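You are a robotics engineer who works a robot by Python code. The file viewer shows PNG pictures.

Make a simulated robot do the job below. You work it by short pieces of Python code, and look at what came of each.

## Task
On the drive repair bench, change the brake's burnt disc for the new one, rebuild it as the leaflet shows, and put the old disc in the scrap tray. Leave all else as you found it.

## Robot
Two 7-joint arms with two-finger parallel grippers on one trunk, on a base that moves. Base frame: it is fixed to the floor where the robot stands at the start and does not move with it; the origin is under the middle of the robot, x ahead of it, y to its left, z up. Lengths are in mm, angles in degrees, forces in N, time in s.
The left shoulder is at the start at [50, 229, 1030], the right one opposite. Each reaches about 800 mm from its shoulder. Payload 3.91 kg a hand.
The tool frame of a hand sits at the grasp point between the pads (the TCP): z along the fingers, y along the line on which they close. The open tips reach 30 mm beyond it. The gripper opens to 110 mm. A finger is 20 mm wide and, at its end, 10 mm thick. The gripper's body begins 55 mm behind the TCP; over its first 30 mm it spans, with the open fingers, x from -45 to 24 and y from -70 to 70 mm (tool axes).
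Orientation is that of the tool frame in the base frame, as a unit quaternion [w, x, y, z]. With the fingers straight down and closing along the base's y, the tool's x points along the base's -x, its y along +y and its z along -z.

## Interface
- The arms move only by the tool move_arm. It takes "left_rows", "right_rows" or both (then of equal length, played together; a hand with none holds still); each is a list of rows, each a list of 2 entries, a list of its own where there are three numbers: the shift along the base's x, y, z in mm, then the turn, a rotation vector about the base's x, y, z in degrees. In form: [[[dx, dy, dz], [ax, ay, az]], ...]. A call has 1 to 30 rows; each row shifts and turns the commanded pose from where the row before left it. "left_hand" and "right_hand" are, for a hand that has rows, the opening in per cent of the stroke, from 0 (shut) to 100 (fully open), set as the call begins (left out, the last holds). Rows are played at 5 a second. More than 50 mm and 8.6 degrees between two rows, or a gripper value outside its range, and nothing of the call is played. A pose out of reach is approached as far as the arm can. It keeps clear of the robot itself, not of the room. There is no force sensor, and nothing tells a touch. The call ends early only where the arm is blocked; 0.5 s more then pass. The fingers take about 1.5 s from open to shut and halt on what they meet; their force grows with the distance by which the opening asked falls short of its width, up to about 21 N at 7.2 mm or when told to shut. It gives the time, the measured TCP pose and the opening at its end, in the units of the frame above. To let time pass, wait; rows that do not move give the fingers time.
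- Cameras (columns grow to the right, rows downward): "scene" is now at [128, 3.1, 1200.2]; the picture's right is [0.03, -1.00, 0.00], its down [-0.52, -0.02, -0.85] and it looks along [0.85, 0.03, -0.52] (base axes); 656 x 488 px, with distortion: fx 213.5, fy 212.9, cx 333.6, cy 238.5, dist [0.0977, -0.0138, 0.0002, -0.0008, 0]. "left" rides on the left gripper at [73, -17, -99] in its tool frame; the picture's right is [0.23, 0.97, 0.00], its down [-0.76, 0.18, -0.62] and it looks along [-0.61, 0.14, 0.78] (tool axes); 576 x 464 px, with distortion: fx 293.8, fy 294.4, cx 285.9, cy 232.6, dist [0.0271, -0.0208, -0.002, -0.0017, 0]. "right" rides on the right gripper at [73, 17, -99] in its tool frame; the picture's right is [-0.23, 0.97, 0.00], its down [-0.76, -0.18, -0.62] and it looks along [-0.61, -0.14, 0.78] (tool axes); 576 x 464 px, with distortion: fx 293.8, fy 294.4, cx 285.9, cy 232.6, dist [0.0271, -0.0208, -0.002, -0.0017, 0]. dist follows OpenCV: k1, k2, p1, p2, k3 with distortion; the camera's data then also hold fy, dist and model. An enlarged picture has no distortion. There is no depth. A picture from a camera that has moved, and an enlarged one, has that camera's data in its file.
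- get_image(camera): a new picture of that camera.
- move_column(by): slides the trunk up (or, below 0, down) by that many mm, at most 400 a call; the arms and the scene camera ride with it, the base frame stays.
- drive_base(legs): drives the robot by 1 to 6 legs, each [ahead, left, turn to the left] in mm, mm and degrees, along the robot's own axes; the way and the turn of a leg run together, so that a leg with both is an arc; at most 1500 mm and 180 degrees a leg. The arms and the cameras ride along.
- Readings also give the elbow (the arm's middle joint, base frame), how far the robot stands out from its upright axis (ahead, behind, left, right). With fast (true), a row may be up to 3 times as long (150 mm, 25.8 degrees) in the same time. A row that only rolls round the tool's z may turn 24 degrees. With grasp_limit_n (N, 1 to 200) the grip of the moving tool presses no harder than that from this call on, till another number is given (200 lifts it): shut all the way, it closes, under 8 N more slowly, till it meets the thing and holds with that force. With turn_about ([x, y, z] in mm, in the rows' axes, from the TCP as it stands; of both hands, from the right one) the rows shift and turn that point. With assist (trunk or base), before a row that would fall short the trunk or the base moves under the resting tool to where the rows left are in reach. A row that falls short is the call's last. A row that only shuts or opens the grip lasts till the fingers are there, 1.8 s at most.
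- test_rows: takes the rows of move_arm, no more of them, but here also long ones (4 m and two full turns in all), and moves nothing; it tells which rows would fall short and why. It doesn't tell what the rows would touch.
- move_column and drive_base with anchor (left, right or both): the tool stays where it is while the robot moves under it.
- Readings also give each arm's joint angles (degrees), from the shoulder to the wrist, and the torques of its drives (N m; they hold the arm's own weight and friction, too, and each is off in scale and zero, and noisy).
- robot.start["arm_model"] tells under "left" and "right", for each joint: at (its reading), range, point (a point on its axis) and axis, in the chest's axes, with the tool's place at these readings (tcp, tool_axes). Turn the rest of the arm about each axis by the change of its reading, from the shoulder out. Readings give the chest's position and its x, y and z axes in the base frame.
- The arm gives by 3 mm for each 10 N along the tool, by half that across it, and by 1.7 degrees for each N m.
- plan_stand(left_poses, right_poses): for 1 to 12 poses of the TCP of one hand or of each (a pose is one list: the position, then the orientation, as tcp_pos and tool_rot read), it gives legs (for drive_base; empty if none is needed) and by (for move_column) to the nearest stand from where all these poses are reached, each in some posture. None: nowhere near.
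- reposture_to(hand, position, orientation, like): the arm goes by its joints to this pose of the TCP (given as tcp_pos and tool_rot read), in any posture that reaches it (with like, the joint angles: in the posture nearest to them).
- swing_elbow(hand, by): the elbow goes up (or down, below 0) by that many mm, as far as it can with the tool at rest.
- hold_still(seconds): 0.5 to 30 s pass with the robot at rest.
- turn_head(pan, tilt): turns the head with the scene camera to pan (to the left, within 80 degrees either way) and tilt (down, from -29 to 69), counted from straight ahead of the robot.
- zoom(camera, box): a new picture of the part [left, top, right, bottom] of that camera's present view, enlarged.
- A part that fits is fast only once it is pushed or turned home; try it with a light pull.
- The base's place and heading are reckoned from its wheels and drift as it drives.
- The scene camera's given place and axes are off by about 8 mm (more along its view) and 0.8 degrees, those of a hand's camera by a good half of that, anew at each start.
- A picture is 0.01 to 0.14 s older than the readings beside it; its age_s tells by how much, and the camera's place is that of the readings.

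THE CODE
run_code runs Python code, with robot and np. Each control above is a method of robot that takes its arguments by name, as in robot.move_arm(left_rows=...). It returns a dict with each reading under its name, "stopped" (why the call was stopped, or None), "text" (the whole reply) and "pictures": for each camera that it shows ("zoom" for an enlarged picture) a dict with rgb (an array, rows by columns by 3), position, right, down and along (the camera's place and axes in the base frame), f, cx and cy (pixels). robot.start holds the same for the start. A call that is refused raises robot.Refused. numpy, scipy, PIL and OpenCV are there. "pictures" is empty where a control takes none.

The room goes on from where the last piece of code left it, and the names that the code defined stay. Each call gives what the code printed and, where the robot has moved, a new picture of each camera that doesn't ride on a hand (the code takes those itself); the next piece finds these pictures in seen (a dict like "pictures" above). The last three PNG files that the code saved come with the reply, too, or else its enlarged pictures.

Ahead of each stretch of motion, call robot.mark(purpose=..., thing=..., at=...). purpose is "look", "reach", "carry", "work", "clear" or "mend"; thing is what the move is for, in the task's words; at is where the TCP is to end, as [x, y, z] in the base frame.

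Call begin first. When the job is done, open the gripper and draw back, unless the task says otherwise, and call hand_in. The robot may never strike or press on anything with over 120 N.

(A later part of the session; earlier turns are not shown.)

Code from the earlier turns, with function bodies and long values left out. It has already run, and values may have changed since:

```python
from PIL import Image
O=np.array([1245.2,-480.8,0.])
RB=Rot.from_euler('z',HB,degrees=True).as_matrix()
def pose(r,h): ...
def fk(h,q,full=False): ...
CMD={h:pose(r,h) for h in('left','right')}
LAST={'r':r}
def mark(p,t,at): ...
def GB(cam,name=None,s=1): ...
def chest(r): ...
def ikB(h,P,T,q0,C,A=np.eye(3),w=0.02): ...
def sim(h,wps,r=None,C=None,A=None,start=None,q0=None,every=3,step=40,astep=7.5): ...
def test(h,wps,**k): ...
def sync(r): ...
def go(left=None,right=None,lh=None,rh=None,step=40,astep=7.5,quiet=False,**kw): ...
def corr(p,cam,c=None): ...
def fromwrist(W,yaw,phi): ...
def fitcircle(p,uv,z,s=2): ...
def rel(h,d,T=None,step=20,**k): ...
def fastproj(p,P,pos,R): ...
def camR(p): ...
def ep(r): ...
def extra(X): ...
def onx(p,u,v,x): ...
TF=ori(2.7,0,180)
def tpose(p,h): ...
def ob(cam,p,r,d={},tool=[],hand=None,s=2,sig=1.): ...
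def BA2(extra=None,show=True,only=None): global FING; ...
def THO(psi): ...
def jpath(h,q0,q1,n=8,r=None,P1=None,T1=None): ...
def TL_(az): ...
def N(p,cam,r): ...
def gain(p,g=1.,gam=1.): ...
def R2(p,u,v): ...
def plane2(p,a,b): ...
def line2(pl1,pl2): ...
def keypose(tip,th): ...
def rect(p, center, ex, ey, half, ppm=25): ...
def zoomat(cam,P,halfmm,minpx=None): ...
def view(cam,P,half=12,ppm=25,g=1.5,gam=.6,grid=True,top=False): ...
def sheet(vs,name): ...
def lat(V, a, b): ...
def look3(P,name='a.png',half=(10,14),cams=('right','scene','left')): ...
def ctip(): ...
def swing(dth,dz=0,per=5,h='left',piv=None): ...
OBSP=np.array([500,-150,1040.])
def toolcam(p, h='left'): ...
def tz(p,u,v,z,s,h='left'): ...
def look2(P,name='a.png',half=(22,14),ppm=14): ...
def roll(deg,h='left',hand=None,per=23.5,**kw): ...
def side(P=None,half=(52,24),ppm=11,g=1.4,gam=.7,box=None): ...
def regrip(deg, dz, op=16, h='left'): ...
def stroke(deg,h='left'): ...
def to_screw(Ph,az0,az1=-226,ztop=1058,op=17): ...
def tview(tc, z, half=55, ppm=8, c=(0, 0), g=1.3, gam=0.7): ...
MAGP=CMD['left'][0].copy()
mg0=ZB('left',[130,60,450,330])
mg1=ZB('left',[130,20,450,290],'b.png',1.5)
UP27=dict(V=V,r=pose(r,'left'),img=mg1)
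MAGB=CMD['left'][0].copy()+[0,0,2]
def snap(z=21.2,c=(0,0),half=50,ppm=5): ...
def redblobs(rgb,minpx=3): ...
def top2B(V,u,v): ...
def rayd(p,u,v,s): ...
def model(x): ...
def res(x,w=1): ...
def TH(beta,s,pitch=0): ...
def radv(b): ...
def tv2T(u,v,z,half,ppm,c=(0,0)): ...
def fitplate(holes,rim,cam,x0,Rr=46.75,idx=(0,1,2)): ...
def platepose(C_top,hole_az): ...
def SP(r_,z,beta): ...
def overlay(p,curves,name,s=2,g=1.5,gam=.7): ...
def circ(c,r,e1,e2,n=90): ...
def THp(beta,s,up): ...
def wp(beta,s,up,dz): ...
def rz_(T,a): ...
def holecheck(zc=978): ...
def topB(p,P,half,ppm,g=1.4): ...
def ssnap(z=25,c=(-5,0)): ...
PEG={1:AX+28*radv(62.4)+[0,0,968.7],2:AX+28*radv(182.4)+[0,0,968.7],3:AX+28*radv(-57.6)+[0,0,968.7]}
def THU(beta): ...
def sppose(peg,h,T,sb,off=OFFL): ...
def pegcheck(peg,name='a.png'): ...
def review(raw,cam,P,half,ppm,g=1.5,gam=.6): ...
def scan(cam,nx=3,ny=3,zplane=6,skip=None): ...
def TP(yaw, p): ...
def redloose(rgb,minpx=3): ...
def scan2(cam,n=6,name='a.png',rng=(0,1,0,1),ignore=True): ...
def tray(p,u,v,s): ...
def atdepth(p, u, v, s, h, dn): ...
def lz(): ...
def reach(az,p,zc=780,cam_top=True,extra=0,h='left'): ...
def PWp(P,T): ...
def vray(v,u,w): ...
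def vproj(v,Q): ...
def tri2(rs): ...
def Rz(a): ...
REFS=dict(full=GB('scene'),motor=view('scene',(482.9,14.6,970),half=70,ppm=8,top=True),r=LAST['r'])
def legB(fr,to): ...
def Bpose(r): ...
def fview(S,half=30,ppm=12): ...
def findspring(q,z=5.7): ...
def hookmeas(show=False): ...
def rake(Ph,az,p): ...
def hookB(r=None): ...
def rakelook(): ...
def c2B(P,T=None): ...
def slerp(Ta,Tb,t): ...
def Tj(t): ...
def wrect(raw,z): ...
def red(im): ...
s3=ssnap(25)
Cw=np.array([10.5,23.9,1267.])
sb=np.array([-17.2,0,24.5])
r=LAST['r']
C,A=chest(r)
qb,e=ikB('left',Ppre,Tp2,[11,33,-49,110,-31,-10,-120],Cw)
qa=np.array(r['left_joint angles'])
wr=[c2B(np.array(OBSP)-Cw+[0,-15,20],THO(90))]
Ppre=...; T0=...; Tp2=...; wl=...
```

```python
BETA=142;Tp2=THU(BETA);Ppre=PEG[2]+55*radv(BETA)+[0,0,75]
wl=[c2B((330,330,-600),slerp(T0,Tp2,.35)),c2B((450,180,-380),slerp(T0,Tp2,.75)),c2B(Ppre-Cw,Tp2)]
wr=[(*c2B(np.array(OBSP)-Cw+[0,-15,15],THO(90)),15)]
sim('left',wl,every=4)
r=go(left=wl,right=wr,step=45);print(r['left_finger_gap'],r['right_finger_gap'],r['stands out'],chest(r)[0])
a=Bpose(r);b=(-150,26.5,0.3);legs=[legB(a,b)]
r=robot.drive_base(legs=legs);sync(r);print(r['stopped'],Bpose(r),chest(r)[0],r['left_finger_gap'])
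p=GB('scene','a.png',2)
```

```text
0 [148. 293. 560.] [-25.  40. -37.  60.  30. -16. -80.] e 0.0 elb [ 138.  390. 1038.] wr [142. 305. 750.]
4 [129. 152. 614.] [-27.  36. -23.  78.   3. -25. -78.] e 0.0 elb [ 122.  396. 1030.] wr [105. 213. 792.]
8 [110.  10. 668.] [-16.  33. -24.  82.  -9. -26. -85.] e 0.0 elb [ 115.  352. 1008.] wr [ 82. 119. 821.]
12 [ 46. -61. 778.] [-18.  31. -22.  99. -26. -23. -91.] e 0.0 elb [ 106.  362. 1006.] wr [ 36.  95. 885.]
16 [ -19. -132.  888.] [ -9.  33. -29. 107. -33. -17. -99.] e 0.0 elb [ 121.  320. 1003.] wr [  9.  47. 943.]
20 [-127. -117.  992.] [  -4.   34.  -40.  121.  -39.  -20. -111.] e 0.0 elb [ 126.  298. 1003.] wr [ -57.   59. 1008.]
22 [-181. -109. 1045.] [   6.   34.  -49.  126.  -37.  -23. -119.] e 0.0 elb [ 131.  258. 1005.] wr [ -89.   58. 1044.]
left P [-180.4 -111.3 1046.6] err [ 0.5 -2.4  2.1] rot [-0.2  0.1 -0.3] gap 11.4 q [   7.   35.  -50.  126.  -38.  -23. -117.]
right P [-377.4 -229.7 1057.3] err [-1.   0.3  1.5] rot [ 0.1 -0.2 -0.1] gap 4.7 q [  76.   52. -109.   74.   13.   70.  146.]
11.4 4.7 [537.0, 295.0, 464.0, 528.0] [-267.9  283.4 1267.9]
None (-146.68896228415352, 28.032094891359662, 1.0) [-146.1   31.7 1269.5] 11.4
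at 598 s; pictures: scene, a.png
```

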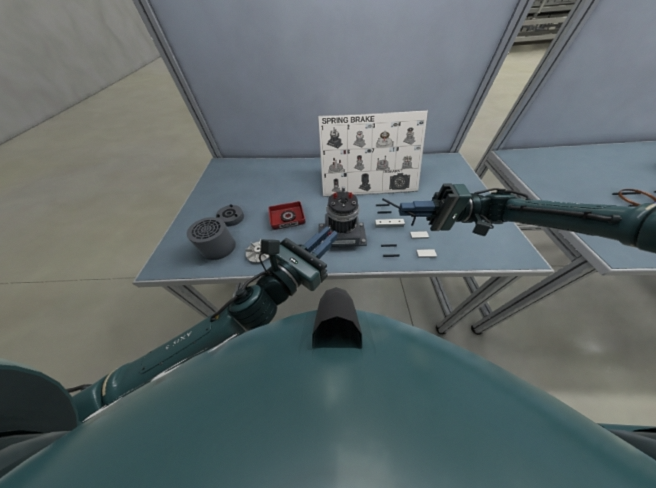

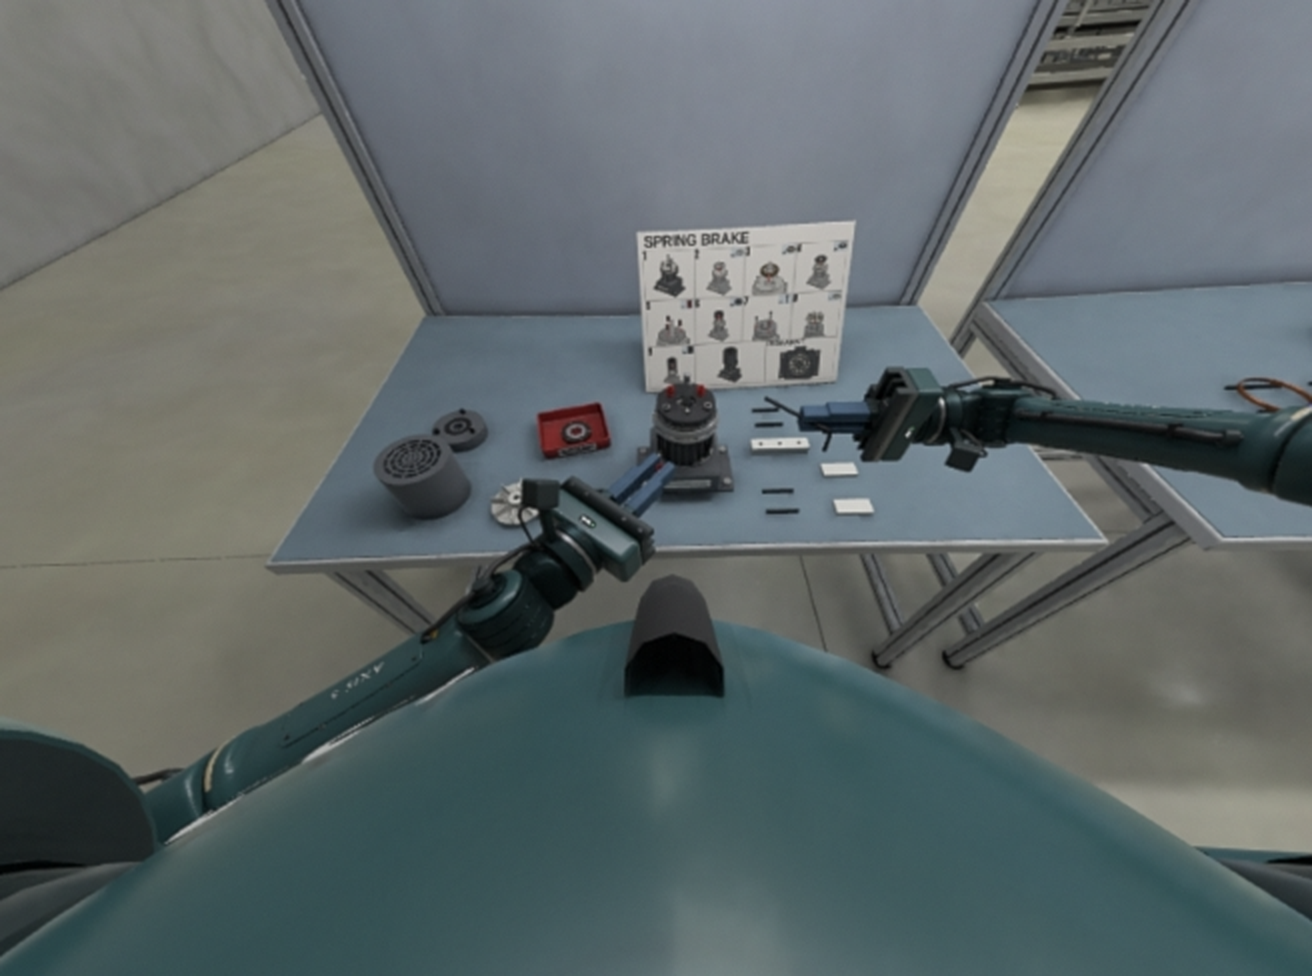

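```python
def topcmp(ref,z=None,half=70,ppm=4):
    P=ref['P'].copy()
    if z is not None: P[2]=z
    now=view('scene',P,half=half,ppm=ppm,top=True)
    p=corr(ref['raw'],'scene');p.pop('_R',None);im=rect(p,P,np.array([0,-1.,0]),np.array([1.,0,0]),half,ppm);im=(np.clip(im/255.*1.5,0,1)**.6*255).astype(np.uint8)
    return dict(I=Image.fromarray(im)),now
a1,b1=topcmp(REFS['motor'],968.7);a2,b2=topcmp(REFS['left']);a3,b3=topcmp(REFS['key'])
sheet([a1,a2,a3],'a.png');sheet([b1,b2,b3],'b.png')
```

```text
at 598 s; pictures: a.png, b.png
```

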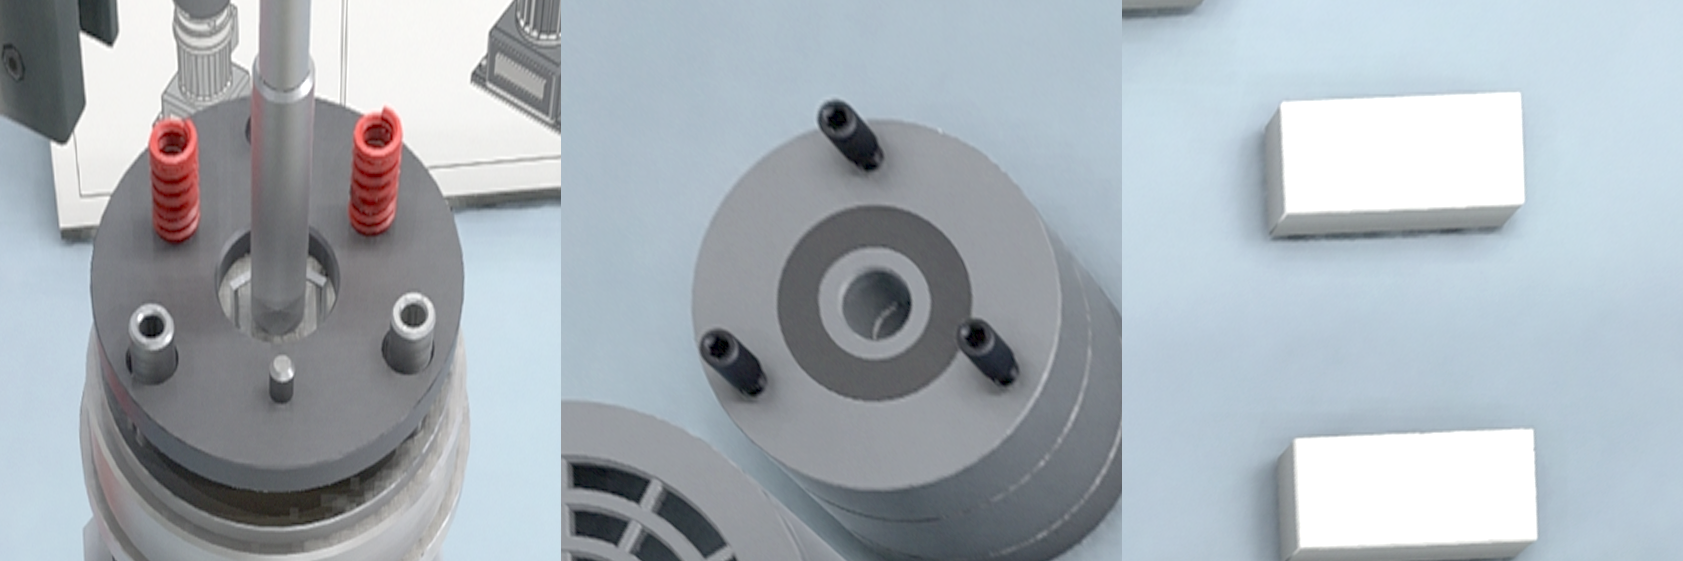

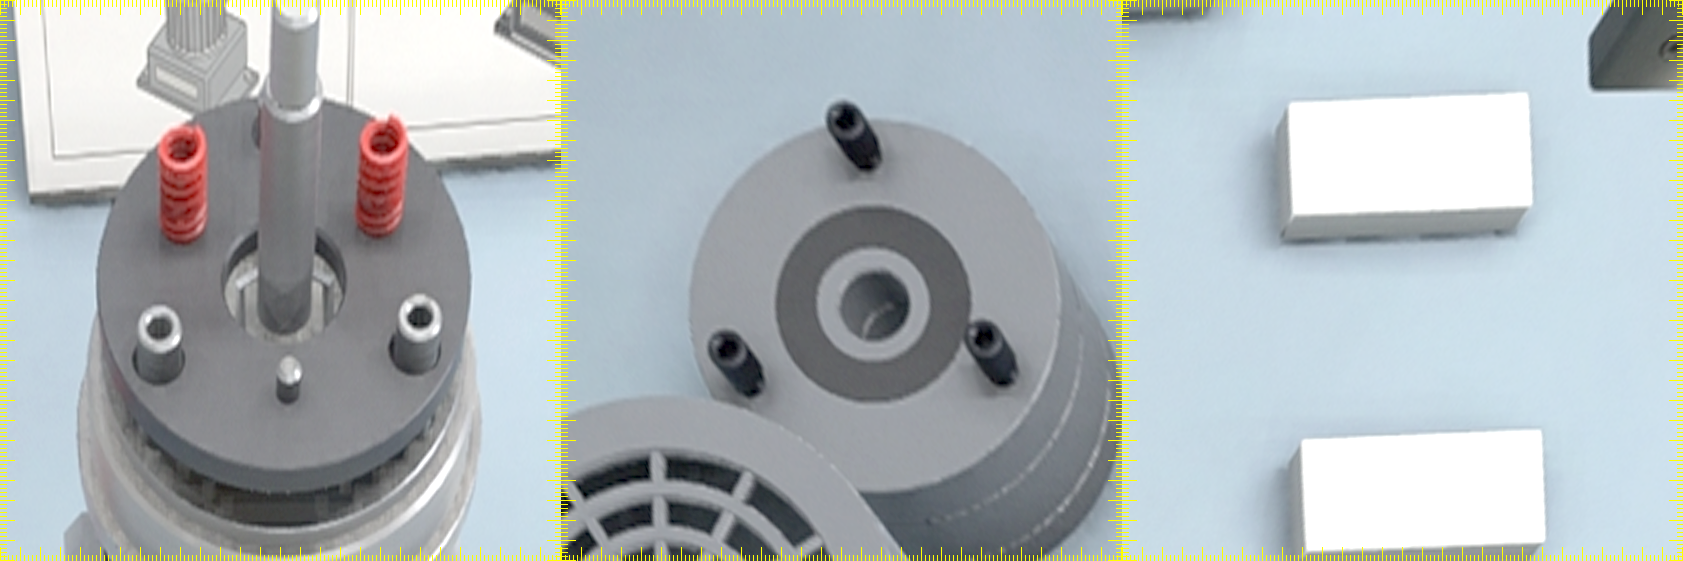

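```python
a=Bpose(LAST['r']);r=robot.drive_base(legs=[legB(a,(10.5,25,0.3))]);sync(r);print(r['stopped'],Bpose(r),chest(r)[0],r['left_finger_gap'],CMD['left'][0],CMD['right'][0])
a1,b1=topcmp(REFS['motor'],968.7);a2,b2=topcmp(REFS['left']);a3,b3=topcmp(REFS['key'])
sheet([b1,b2,b3],'b.png')
s4=ssnap(24.5);sheet([s4,view('right',CMD['left'][0]+CMD['left'][1]@np.array([-8,0,24.5]),(14,18),ppm=16)],'a.png')
```

```text
None (2.8183857589360826, 32.436965050907936, 0.29999999999999716) [   5.    28.6 1268.9] 11.4 [ 408.6   56.3 1046.5] [ 496.4 -155.6 1056.2]
at 600 s; pictures: scene, b.png, a.png
```

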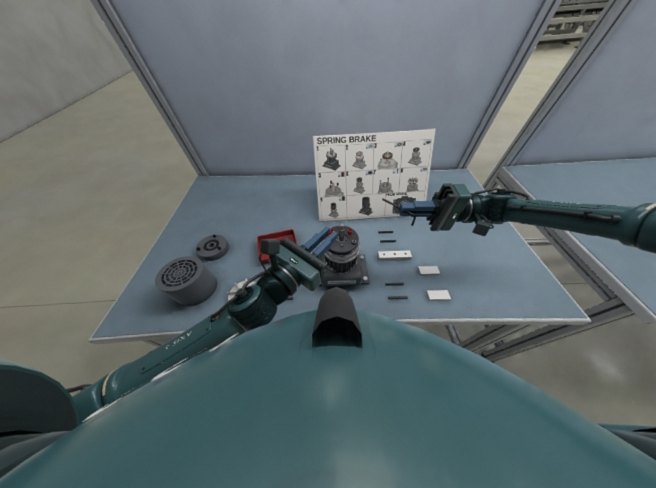

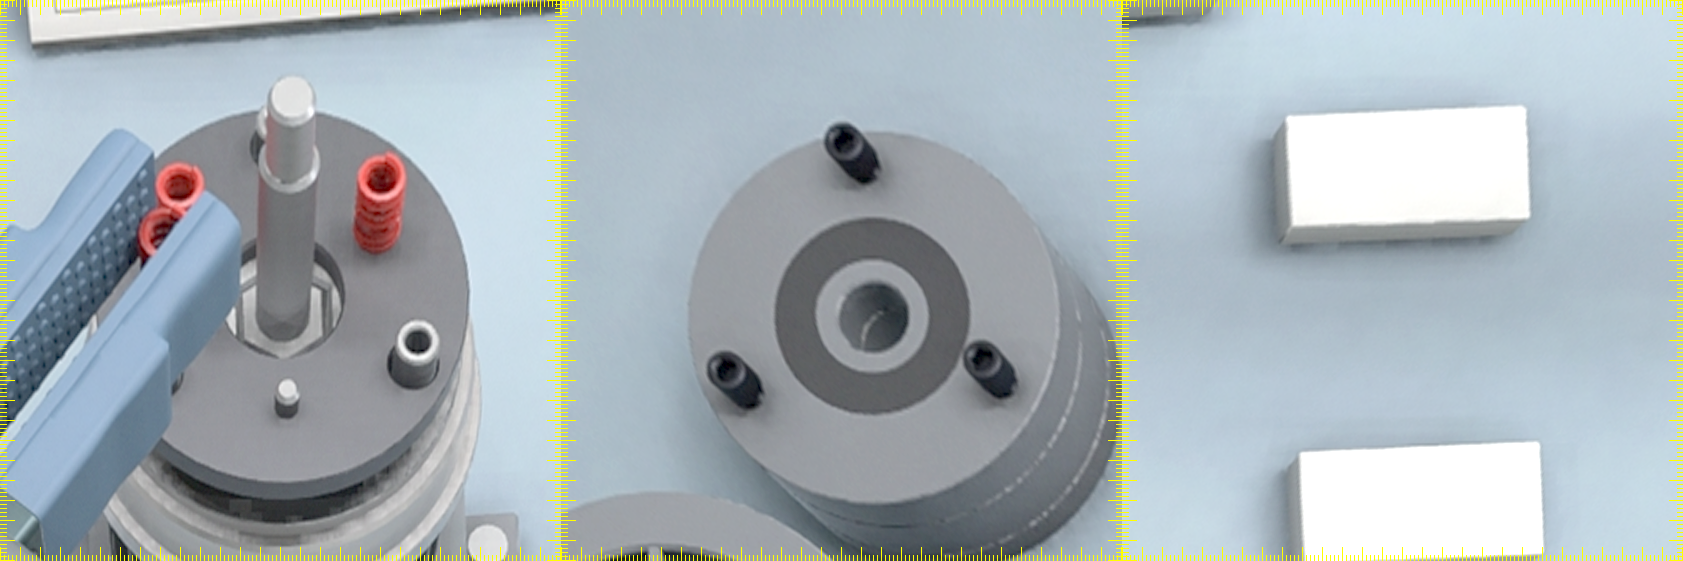

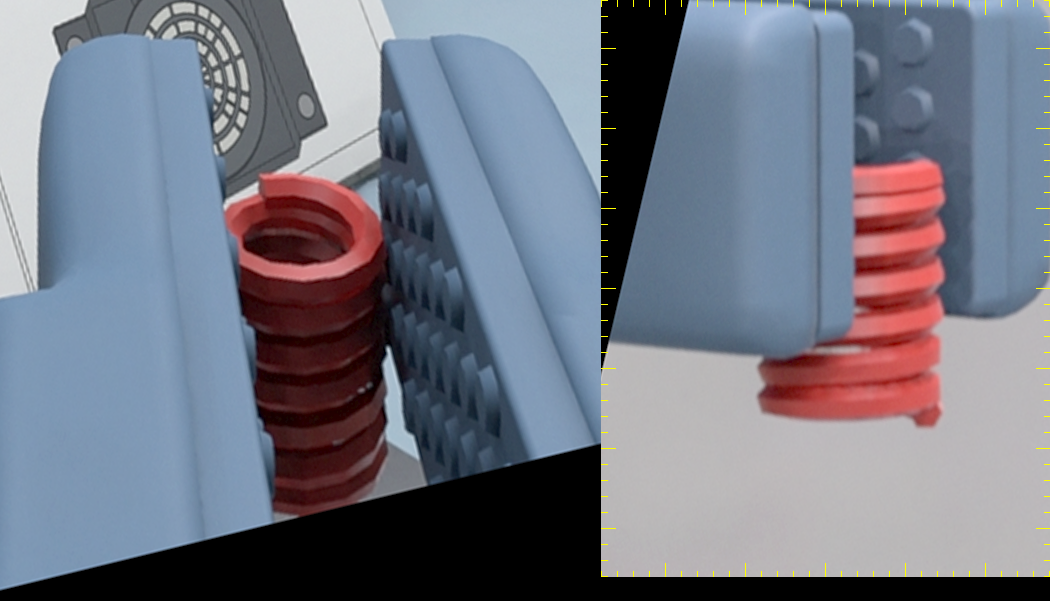

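```python
O_old=O.copy();O=O+RB@np.array([-3.,-1,0]);sync(LAST['r'])
sb=np.array([-15.6,0,25.]);Tp2=THU(142)
Ph=sppose(2,11,Tp2,sb);print(Ph,CMD['left'][0])
mark('carry','third spring',sppose(2,0,Tp2,sb))
r=go(left=[(Ph+[-6,5,18],Tp2,20),(Ph,Tp2,10)],right=[(OBSP,THO(90),8)])
V=pegcheck(2)
```

```text
[435.7  31.2 993.3] [ 411.6   57.3 1046.5]
left P [436.8  31.4 992.3] err [ 1.1  0.2 -1. ] rot [ 0.  -0.1 -0. ] gap 11.4 q [   4.   25.  -47.  112.  -47.  -14. -114.]
right P [ 500.9 -150.2 1040.5] err [ 0.9 -0.2  0.5] rot [ 0.1  0.2 -0.1] gap 4.7 q [  74.   51. -109.   73.   13.   70.  144.]
at 602 s; pictures: scene, a.png
```

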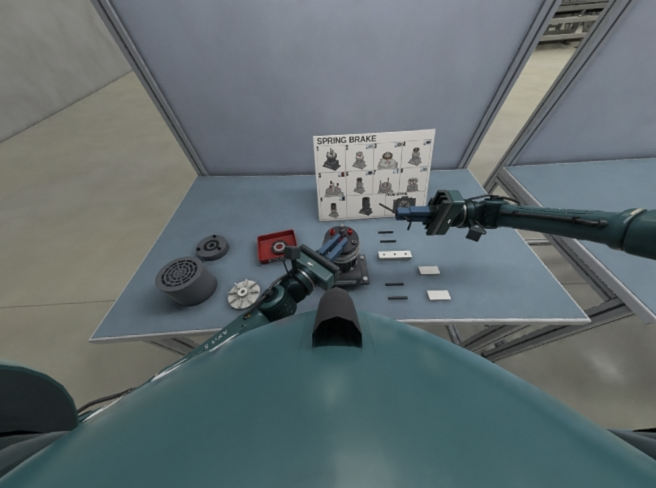

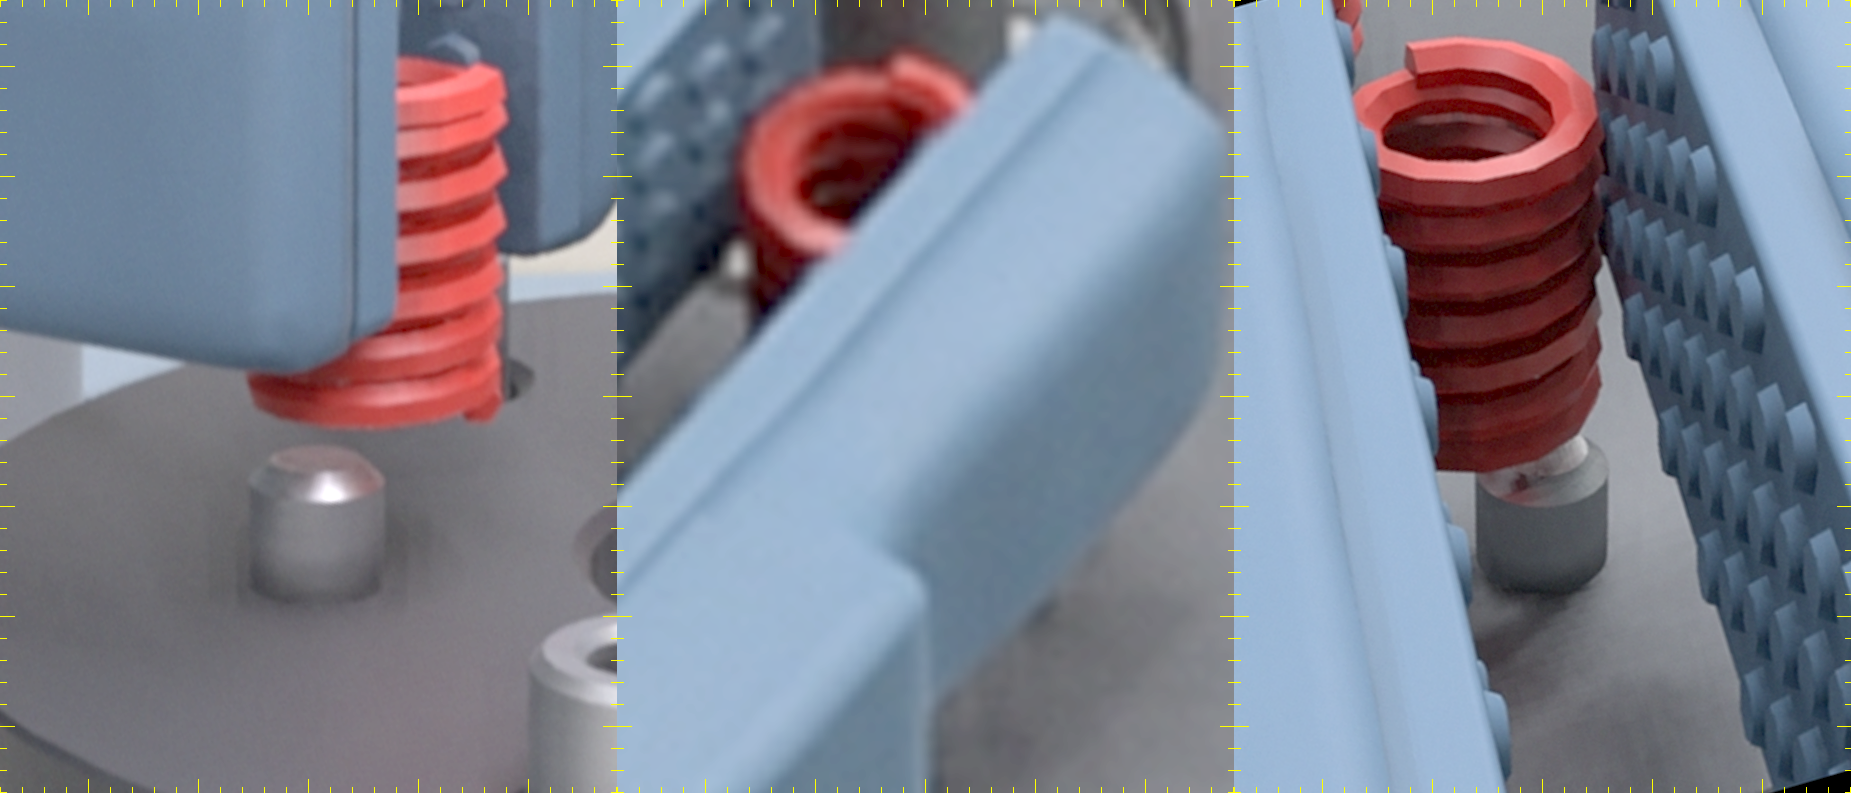

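```python
def solve2(V,a,b,i=0,j=2): return np.linalg.solve(np.array([V[i]['ex'][:2],V[j]['ex'][:2]]),[a,b])
d=solve2(V,-2.6,3.0);print(d,V[0]['ex'],V[2]['ex'])
r=rel('left',[d[0],d[1],-1],step=5)
V=pegcheck(2)
```

```text
[-2.8 -1.4] [ 1.  -0.1  0. ] [-0.7 -0.7  0. ]
left P [432.3  28.6 992.4] err [-0.6 -1.2  0.1] rot [ 0.1 -0.   0.1] gap 11.4 q [   4.   24.  -47.  112.  -47.  -14. -114.]
at 602 s; pictures: scene, a.png
```

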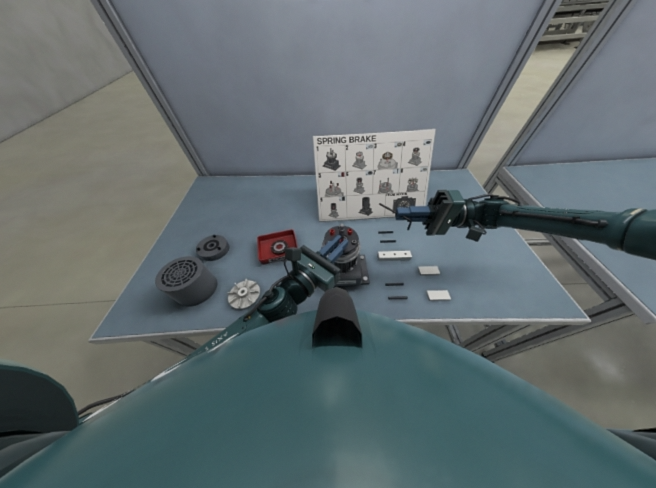

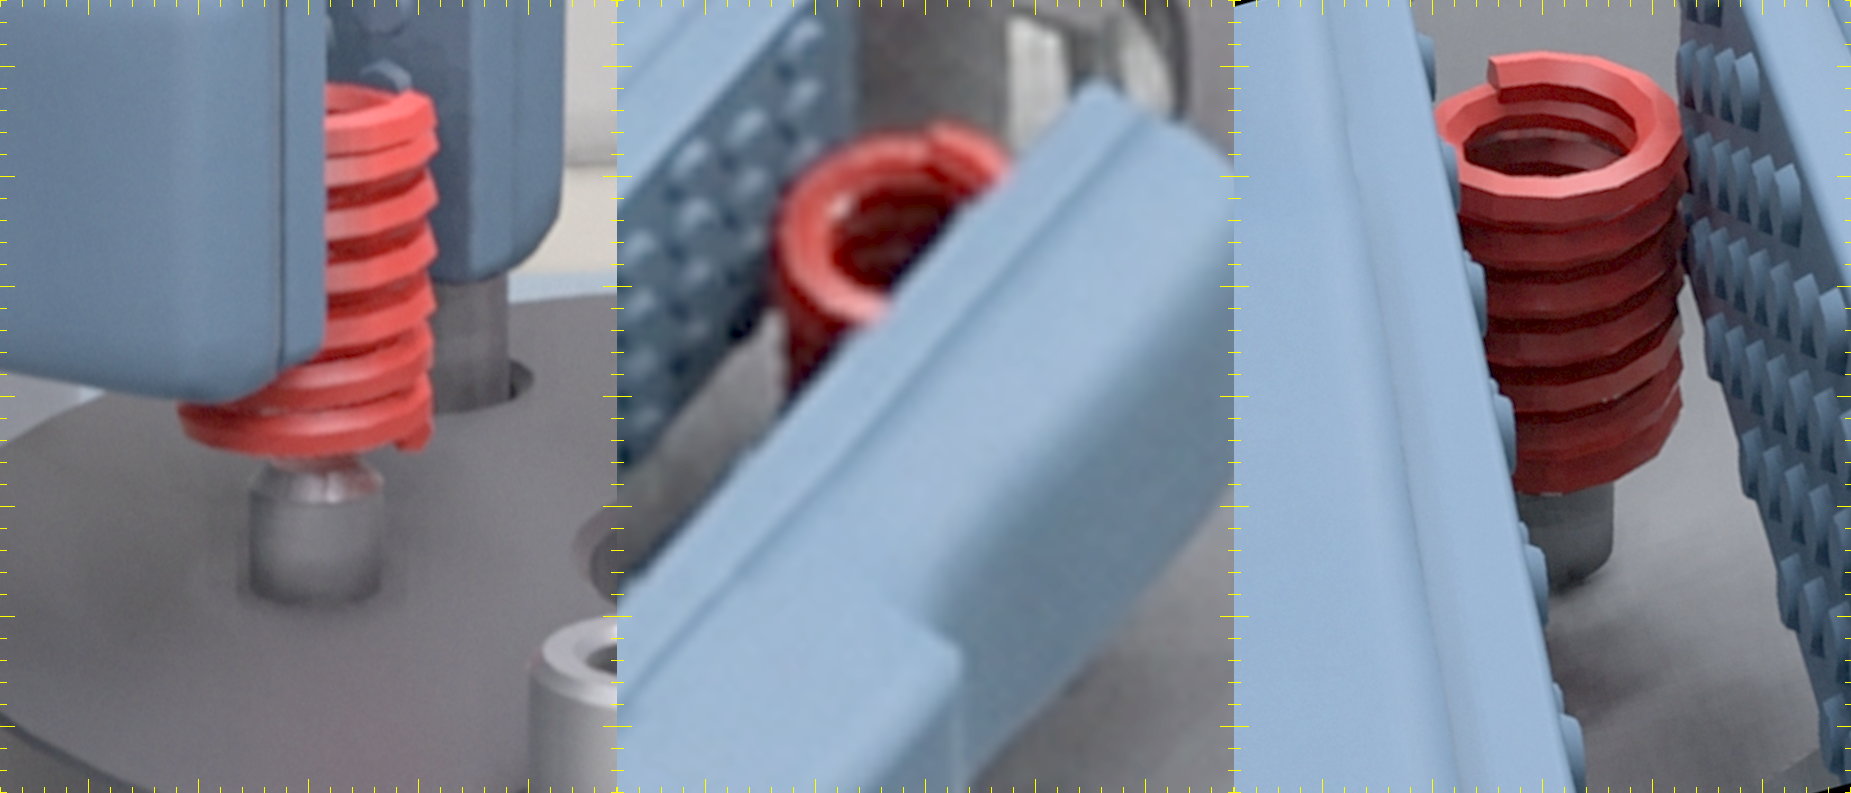

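```python
r=rel('left',[.5,.15,-7.0],step=2.5)
V=pegcheck(2)
```

```text
left P [433.7  29.9 985.6] err [ 0.3 -0.   0.3] rot [ 0.  -0.1 -0. ] gap 11.4 q [   3.   24.  -46.  111.  -49.  -12. -114.]
at 603 s; pictures: scene, a.png
```

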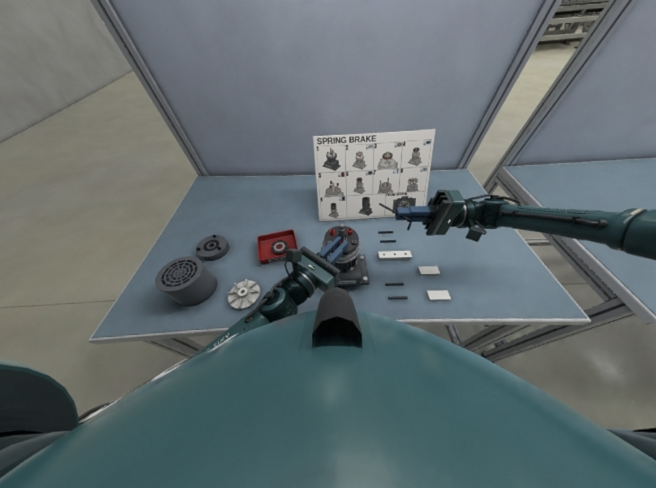

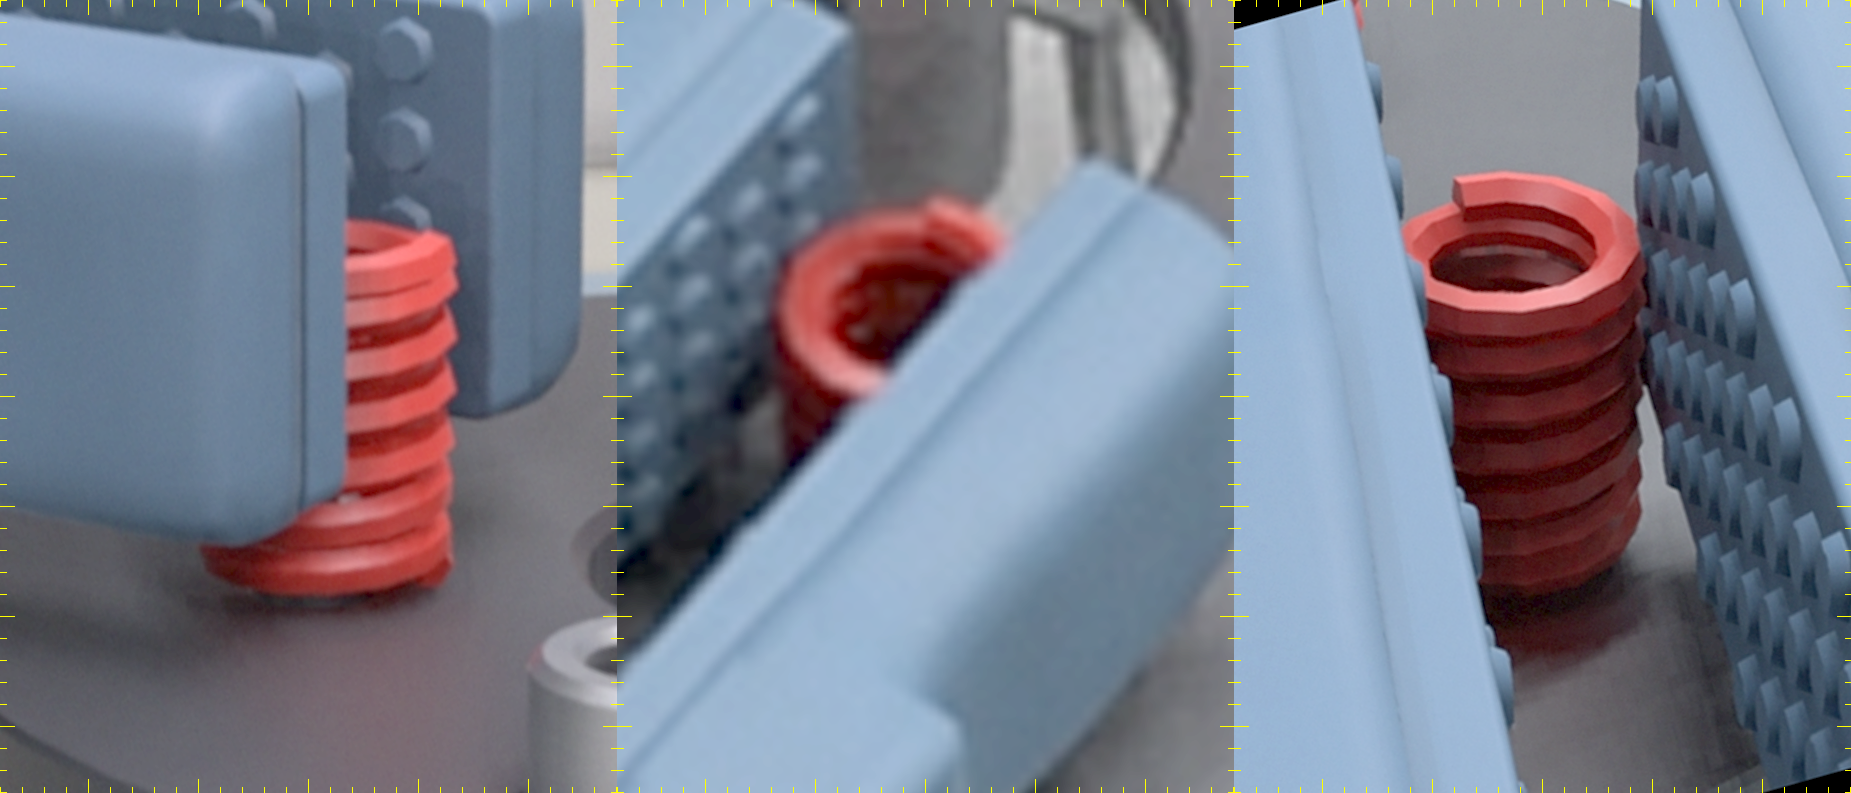

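```python
r=rel('left',[-.2,0,-.7],step=2.5,quiet=True)
mark('clear','third spring',CMD['left'][0]+25*radv(142)+[0,0,8])
go(left=[(None,None)],lh=14.5)
P=CMD['left'][0];go(left=[(P+12*radv(142)+[0,0,3],None,8),(P+28*radv(142)+[0,0,14],None,12)])
V=[view('right',[483,15,978.],(52,26),ppm=11),view('scene',[483,15,970.],(52,52),ppm=7,top=True)];sheet(V,'a.png')
print(MAGB,MAGP,TF)
w=[((440,160,1040),slerp(Tp2,TF,.45)),((540,380,985),slerp(Tp2,TF,.9)),((570,455,925),TF)]
sim('left',w);test('left',w+[((570,455,832),TF)])
```

```text
left P [434.7  29.3 983.9] err [ 1.5 -0.6 -0.7] rot [-0.1 -0.3 -0. ] gap 16.3 q [   2.   23.  -45.  110.  -49.  -11. -114.]
left P [410.8  46.2 997.5] err [-0.4 -1.  -1.1] rot [-0.  -0.1  0.1] gap 16.3 q [  -0.   28.  -46.  117.  -48.  -14. -114.]
[570.  455.  832.5] [ 484.1   18.3 1003. ] [[ 1.  0.  0.]
 [ 0. -1.  0.]
 [ 0.  0. -1.]]
0 [ 416.   66. 1006.] [   7.   36.  -51.  122.  -34.  -26. -117.] e 0.0 elb [  97.  427. 1011.] wr [ 263.  176. 1027.]
3 [ 430.  122. 1026.] [  23.   47.  -55.  133.    3.  -52. -124.] e 0.0 elb [ 152.  475. 1067.] wr [ 283.  208. 1111.]
6 [ 454.  191. 1032.] [  35.   54.  -50.  130.   35.  -66. -129.] e 0.0 elb [ 178.  500. 1115.] wr [ 335.  249. 1168.]
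9 [ 497.  286. 1009.] [  42.   56.  -48.  111.   58.  -73. -143.] e 0.0 elb [ 189.  510. 1142.] wr [ 418.  318. 1178.]
12 [540. 380. 985.] [  52.   50.  -50.   83.   65.  -87. -158.] e 0.0 elb [ 228.  489. 1151.] wr [ 511.  390. 1173.]
15 [570. 455. 925.] [  70.   44.  -82.   50.   83.  -76. -172.] e 0.3 elb [ 279.  461. 1190.] wr [ 570.  455. 1115.]
left hand would fall short: row 4 (row 4: joint 7 at its end (1 is at the shoulder); short by 76.0 mm and 0.0 degrees; another posture of the arm reaches the last pose; with assist the robot looks for a place from which the rows are in reach)
at 605 s; pictures: scene, a.png
```

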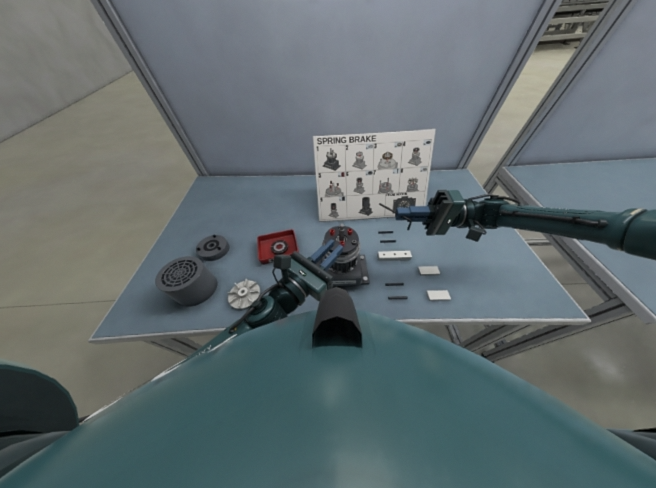

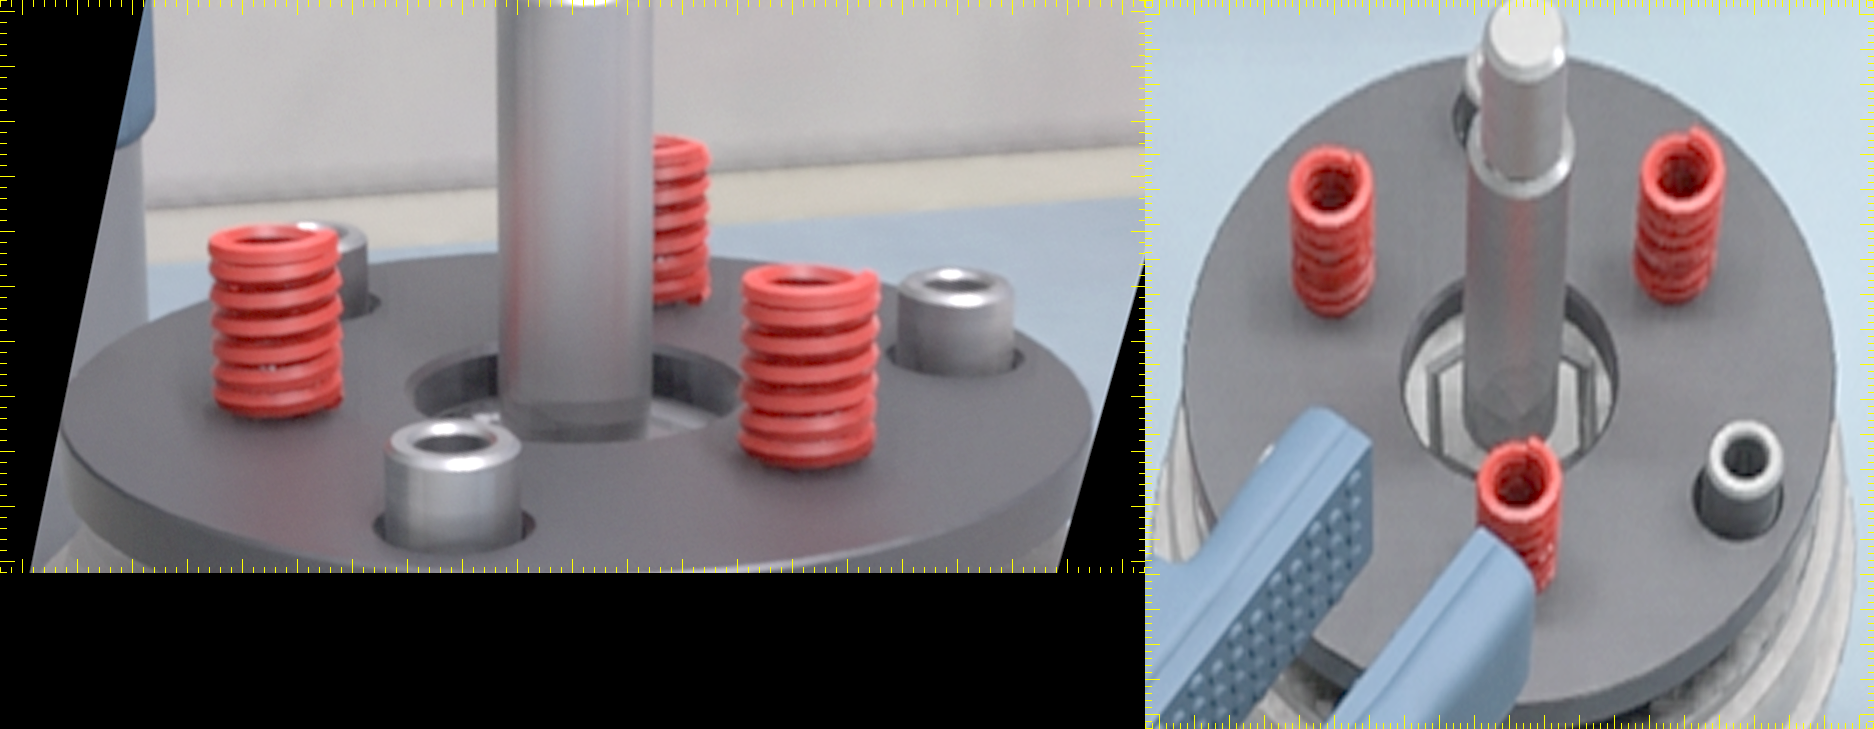

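```python
r=LAST['r'];C,A=chest(r)
qm,e=ikB('left',(570,455,925),TF,[70,44,-82,50,-90,76,30],C,A);print(qm.round(),e)
qm2,e=ikB('left',(570,455,832),TF,qm,C,A);print(qm2.round(),e)
qa=np.array(r['left_joint angles'])
w=jpath('left',qa,qm,n=8,P1=(570,455,925),T1=TF)
for P,T in w: print(P.round(),T[:,2].round(2),T[:,0].round(2))
sim('left',w);test('left',w+[((570,455,832),TF)])
```

```text
[ 71.  44. -85.  49. -95.  75.   8.] 0.004828311993439867
[ 63.  32. -84.  27. -93.  66.  -3.] 0.021166318466826622
[423.  26. 978.] [ 0.7 -0.8 -0. ] [0. 0. 1.]
[436.  22. 946.] [ 0.5 -0.9 -0.1] [ 0.1 -0.   1. ]
[455.  41. 909.] [ 0.4 -0.9 -0.3] [ 0.3 -0.2  0.9]
[481.  85. 875.] [ 0.3 -0.8 -0.5] [ 0.4 -0.3  0.8]
[512. 154. 853.] [ 0.2 -0.7 -0.7] [ 0.6 -0.5  0.6]
[543. 245. 852.] [ 0.1 -0.5 -0.9] [ 0.8 -0.5  0.4]
[565. 348. 876.] [ 0.1 -0.2 -1. ] [ 0.9 -0.3  0.1]
[570. 455. 925.] [ 0.  0. -1.] [1.  0.1 0. ]
0 [417.  37. 988.] [   3.   29.  -48.  113.  -45.   -8. -112.] e 0.0 elb [ 86. 398. 992.] wr [280. 168. 989.]
3 [436.  22. 946.] [  21.   34.  -60.  100.  -38.    6. -102.] e 0.0 elb [ 159.  418. 1022.] wr [341. 185. 966.]
6 [468.  63. 892.] [ 46.  39. -85.  88. -35.  14. -82.] e 0.0 elb [ 238.  440. 1093.] wr [408. 228. 964.]
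9 [501. 131. 860.] [  64.   39. -105.   78.  -37.   22.  -61.] e 0.0 elb [ 280.  440. 1152.] wr [461. 274. 979.]
12 [532. 214. 852.] [  76.   38. -120.   70.  -40.   30.  -42.] e 0.0 elb [ 301.  436. 1198.] wr [ 503.  322. 1006.]
15 [554. 296. 864.] [  85.   37. -131.   64.  -42.   38.  -26.] e 0.0 elb [ 311.  434. 1231.] wr [ 532.  366. 1039.]
18 [566. 375. 888.] [  90.   36. -139.   57.  -44.   46.  -12.] e 0.0 elb [ 315.  431. 1256.] wr [ 553.  409. 1075.]
21 [570. 455. 925.] [  95.   35. -147.   49.  -45.   55.    0.] e 0.0 elb [ 316.  430. 1274.] wr [ 570.  455. 1115.]
every row is in reach
at 605 s; pictures: scene
```

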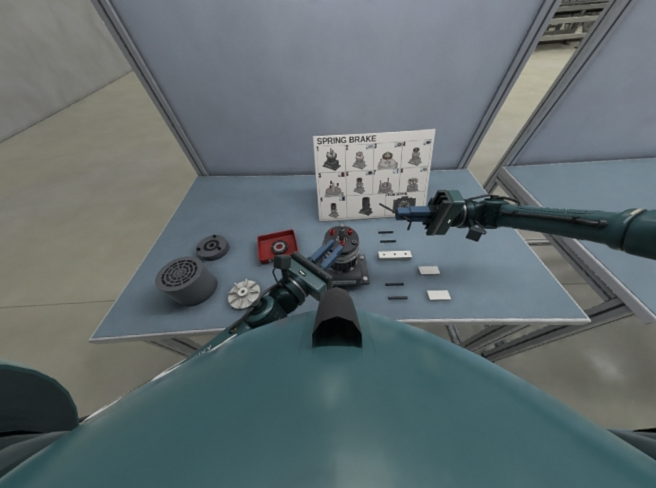

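```python
Ps=[(415,75,1008),(445,125,1012),(475,180,1008),(505,240,998),(530,300,985),(550,360,968),(564,415,948),(570,455,925)]
w=[(np.array(P,float),T) for P,(_,T) in zip(Ps,w)]
sim('left',w);test('left',w+[((570,455,832),TF)])
```

```text
0 [ 413.   61. 1003.] [   3.   35.  -46.  118.  -43.   -9. -110.] e 0.0 elb [  84.  424. 1007.] wr [ 276.  192. 1004.]
3 [ 445.  125. 1012.] [ 22.  53. -53. 111. -33.  12. -95.] e 0.0 elb [ 140.  497. 1087.] wr [ 350.  288. 1032.]
6 [ 490.  210. 1003.] [ 46.  61. -68.  96. -41.  35. -69.] e 0.0 elb [ 181.  521. 1158.] wr [ 430.  375. 1075.]
9 [522. 280. 989.] [ 60.  60. -76.  83. -52.  51. -51.] e 0.0 elb [ 207.  518. 1186.] wr [ 481.  423. 1108.]
12 [543. 340. 974.] [ 69.  57. -83.  73. -63.  60. -36.] e 0.0 elb [ 229.  509. 1203.] wr [ 514.  447. 1128.]
15 [557. 388. 958.] [ 74.  53. -89.  65. -72.  65. -22.] e 0.0 elb [ 248.  497. 1213.] wr [ 535.  458. 1133.]
18 [565. 425. 942.] [ 76.  49. -94.  58. -79.  68.  -8.] e 0.0 elb [ 266.  482. 1216.] wr [ 553.  459. 1129.]
21 [570. 455. 925.] [ 77.  44. -99.  49. -85.  70.   8.] e 0.0 elb [ 286.  461. 1214.] wr [ 570.  455. 1115.]
every row is in reach
at 605 s; pictures: scene
```

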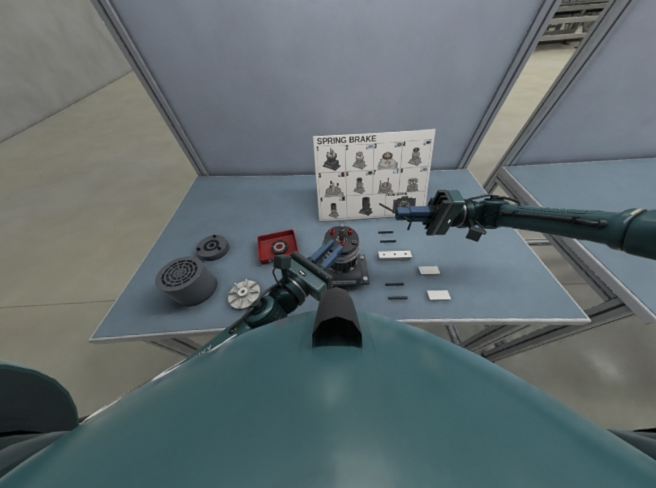

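```python
mark('reach','magnet body',MAGB)
w.append((np.array([570,455,880.]),TF,25))
r=go(left=w,lh=100,step=45,astep=8.4)
Pl,Tl=pose(r,'left');print(type(mg0),list(mg0.keys()) if isinstance(mg0,dict) else '',type(UP27))
zl=GB('left');tc=toolcam(zl);I=Image.fromarray(tview(tc,Pl[2]-824.5,half=70,ppm=6));I.save('a.png')
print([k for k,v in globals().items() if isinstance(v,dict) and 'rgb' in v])
```

```text
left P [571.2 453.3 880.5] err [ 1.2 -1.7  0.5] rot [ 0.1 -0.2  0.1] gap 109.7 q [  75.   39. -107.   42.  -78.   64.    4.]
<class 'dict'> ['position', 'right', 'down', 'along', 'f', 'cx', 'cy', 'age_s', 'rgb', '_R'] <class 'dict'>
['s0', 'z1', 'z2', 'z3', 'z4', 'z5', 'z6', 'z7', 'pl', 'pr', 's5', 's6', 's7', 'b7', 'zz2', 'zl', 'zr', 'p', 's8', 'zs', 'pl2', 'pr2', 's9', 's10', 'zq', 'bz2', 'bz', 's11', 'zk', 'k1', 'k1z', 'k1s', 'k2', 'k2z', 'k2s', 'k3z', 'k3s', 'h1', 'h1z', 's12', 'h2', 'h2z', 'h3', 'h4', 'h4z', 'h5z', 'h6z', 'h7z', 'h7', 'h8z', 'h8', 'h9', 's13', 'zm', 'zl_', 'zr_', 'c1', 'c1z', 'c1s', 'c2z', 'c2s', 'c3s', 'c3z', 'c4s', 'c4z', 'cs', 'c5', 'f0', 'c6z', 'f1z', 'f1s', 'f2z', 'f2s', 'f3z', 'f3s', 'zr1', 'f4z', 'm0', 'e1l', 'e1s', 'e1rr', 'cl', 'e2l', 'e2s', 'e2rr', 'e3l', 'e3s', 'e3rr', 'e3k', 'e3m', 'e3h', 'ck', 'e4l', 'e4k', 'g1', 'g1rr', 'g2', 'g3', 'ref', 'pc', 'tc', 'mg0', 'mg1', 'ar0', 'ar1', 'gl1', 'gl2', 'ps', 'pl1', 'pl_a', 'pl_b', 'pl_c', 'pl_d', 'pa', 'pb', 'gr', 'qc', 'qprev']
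at 611 s; pictures: scene, a.png
```

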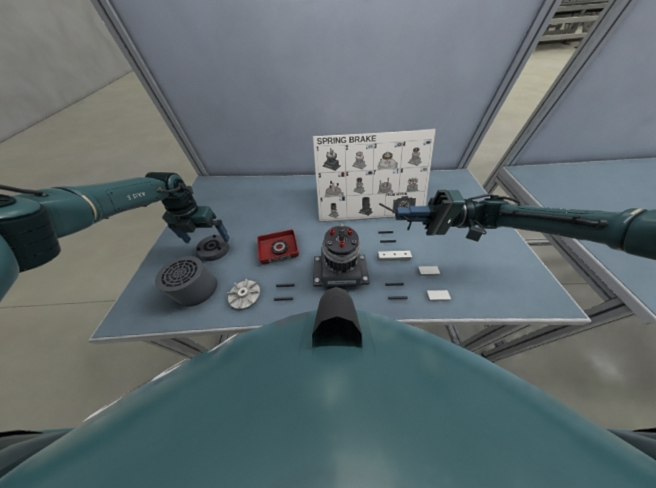

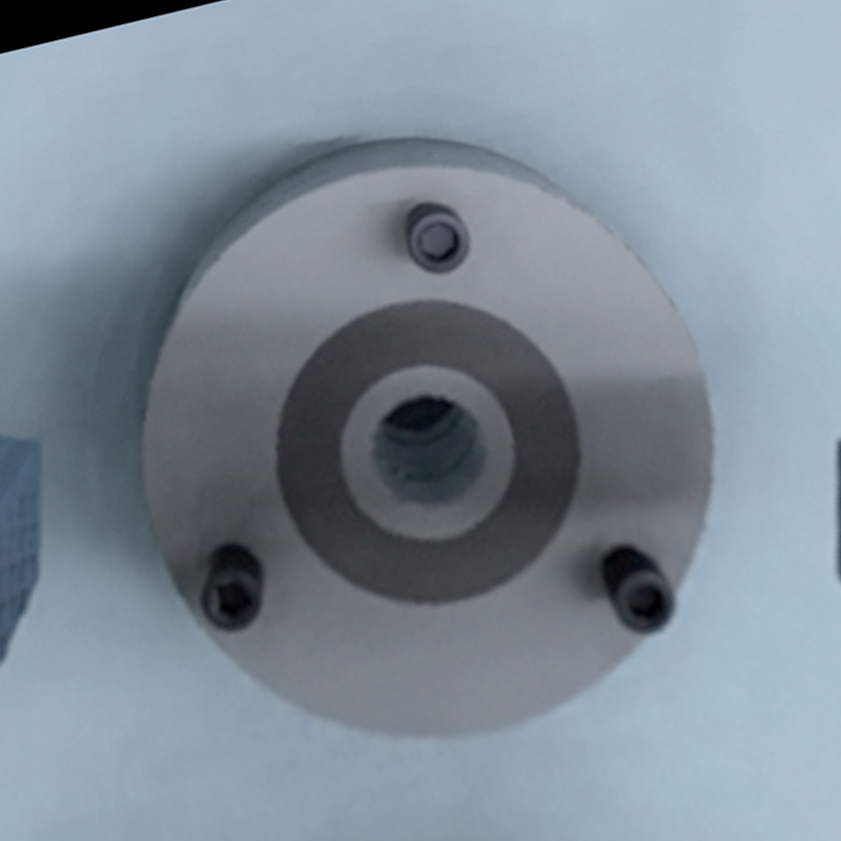

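```python
ims=[]
for m in(mg0,mg1):
    P_,T_=tpose(m,'left');print(P_,m['rgb'].shape,m['f']);ims.append(dict(I=Image.fromarray(tview(toolcam(m),9,half=60,ppm=7))))
sheet(ims,'a.png');print(UP27.keys());
UP27['I'].save('b.png') if 'I' in UP27 else None
```

```text
[ 483.3   16.  1005.4] (461, 576, 3) 505.8
[ 484.4   16.5 1033.4] (461, 576, 3) 507.0
dict_keys(['V', 'r', 'img'])
at 611 s; pictures: a.png
```

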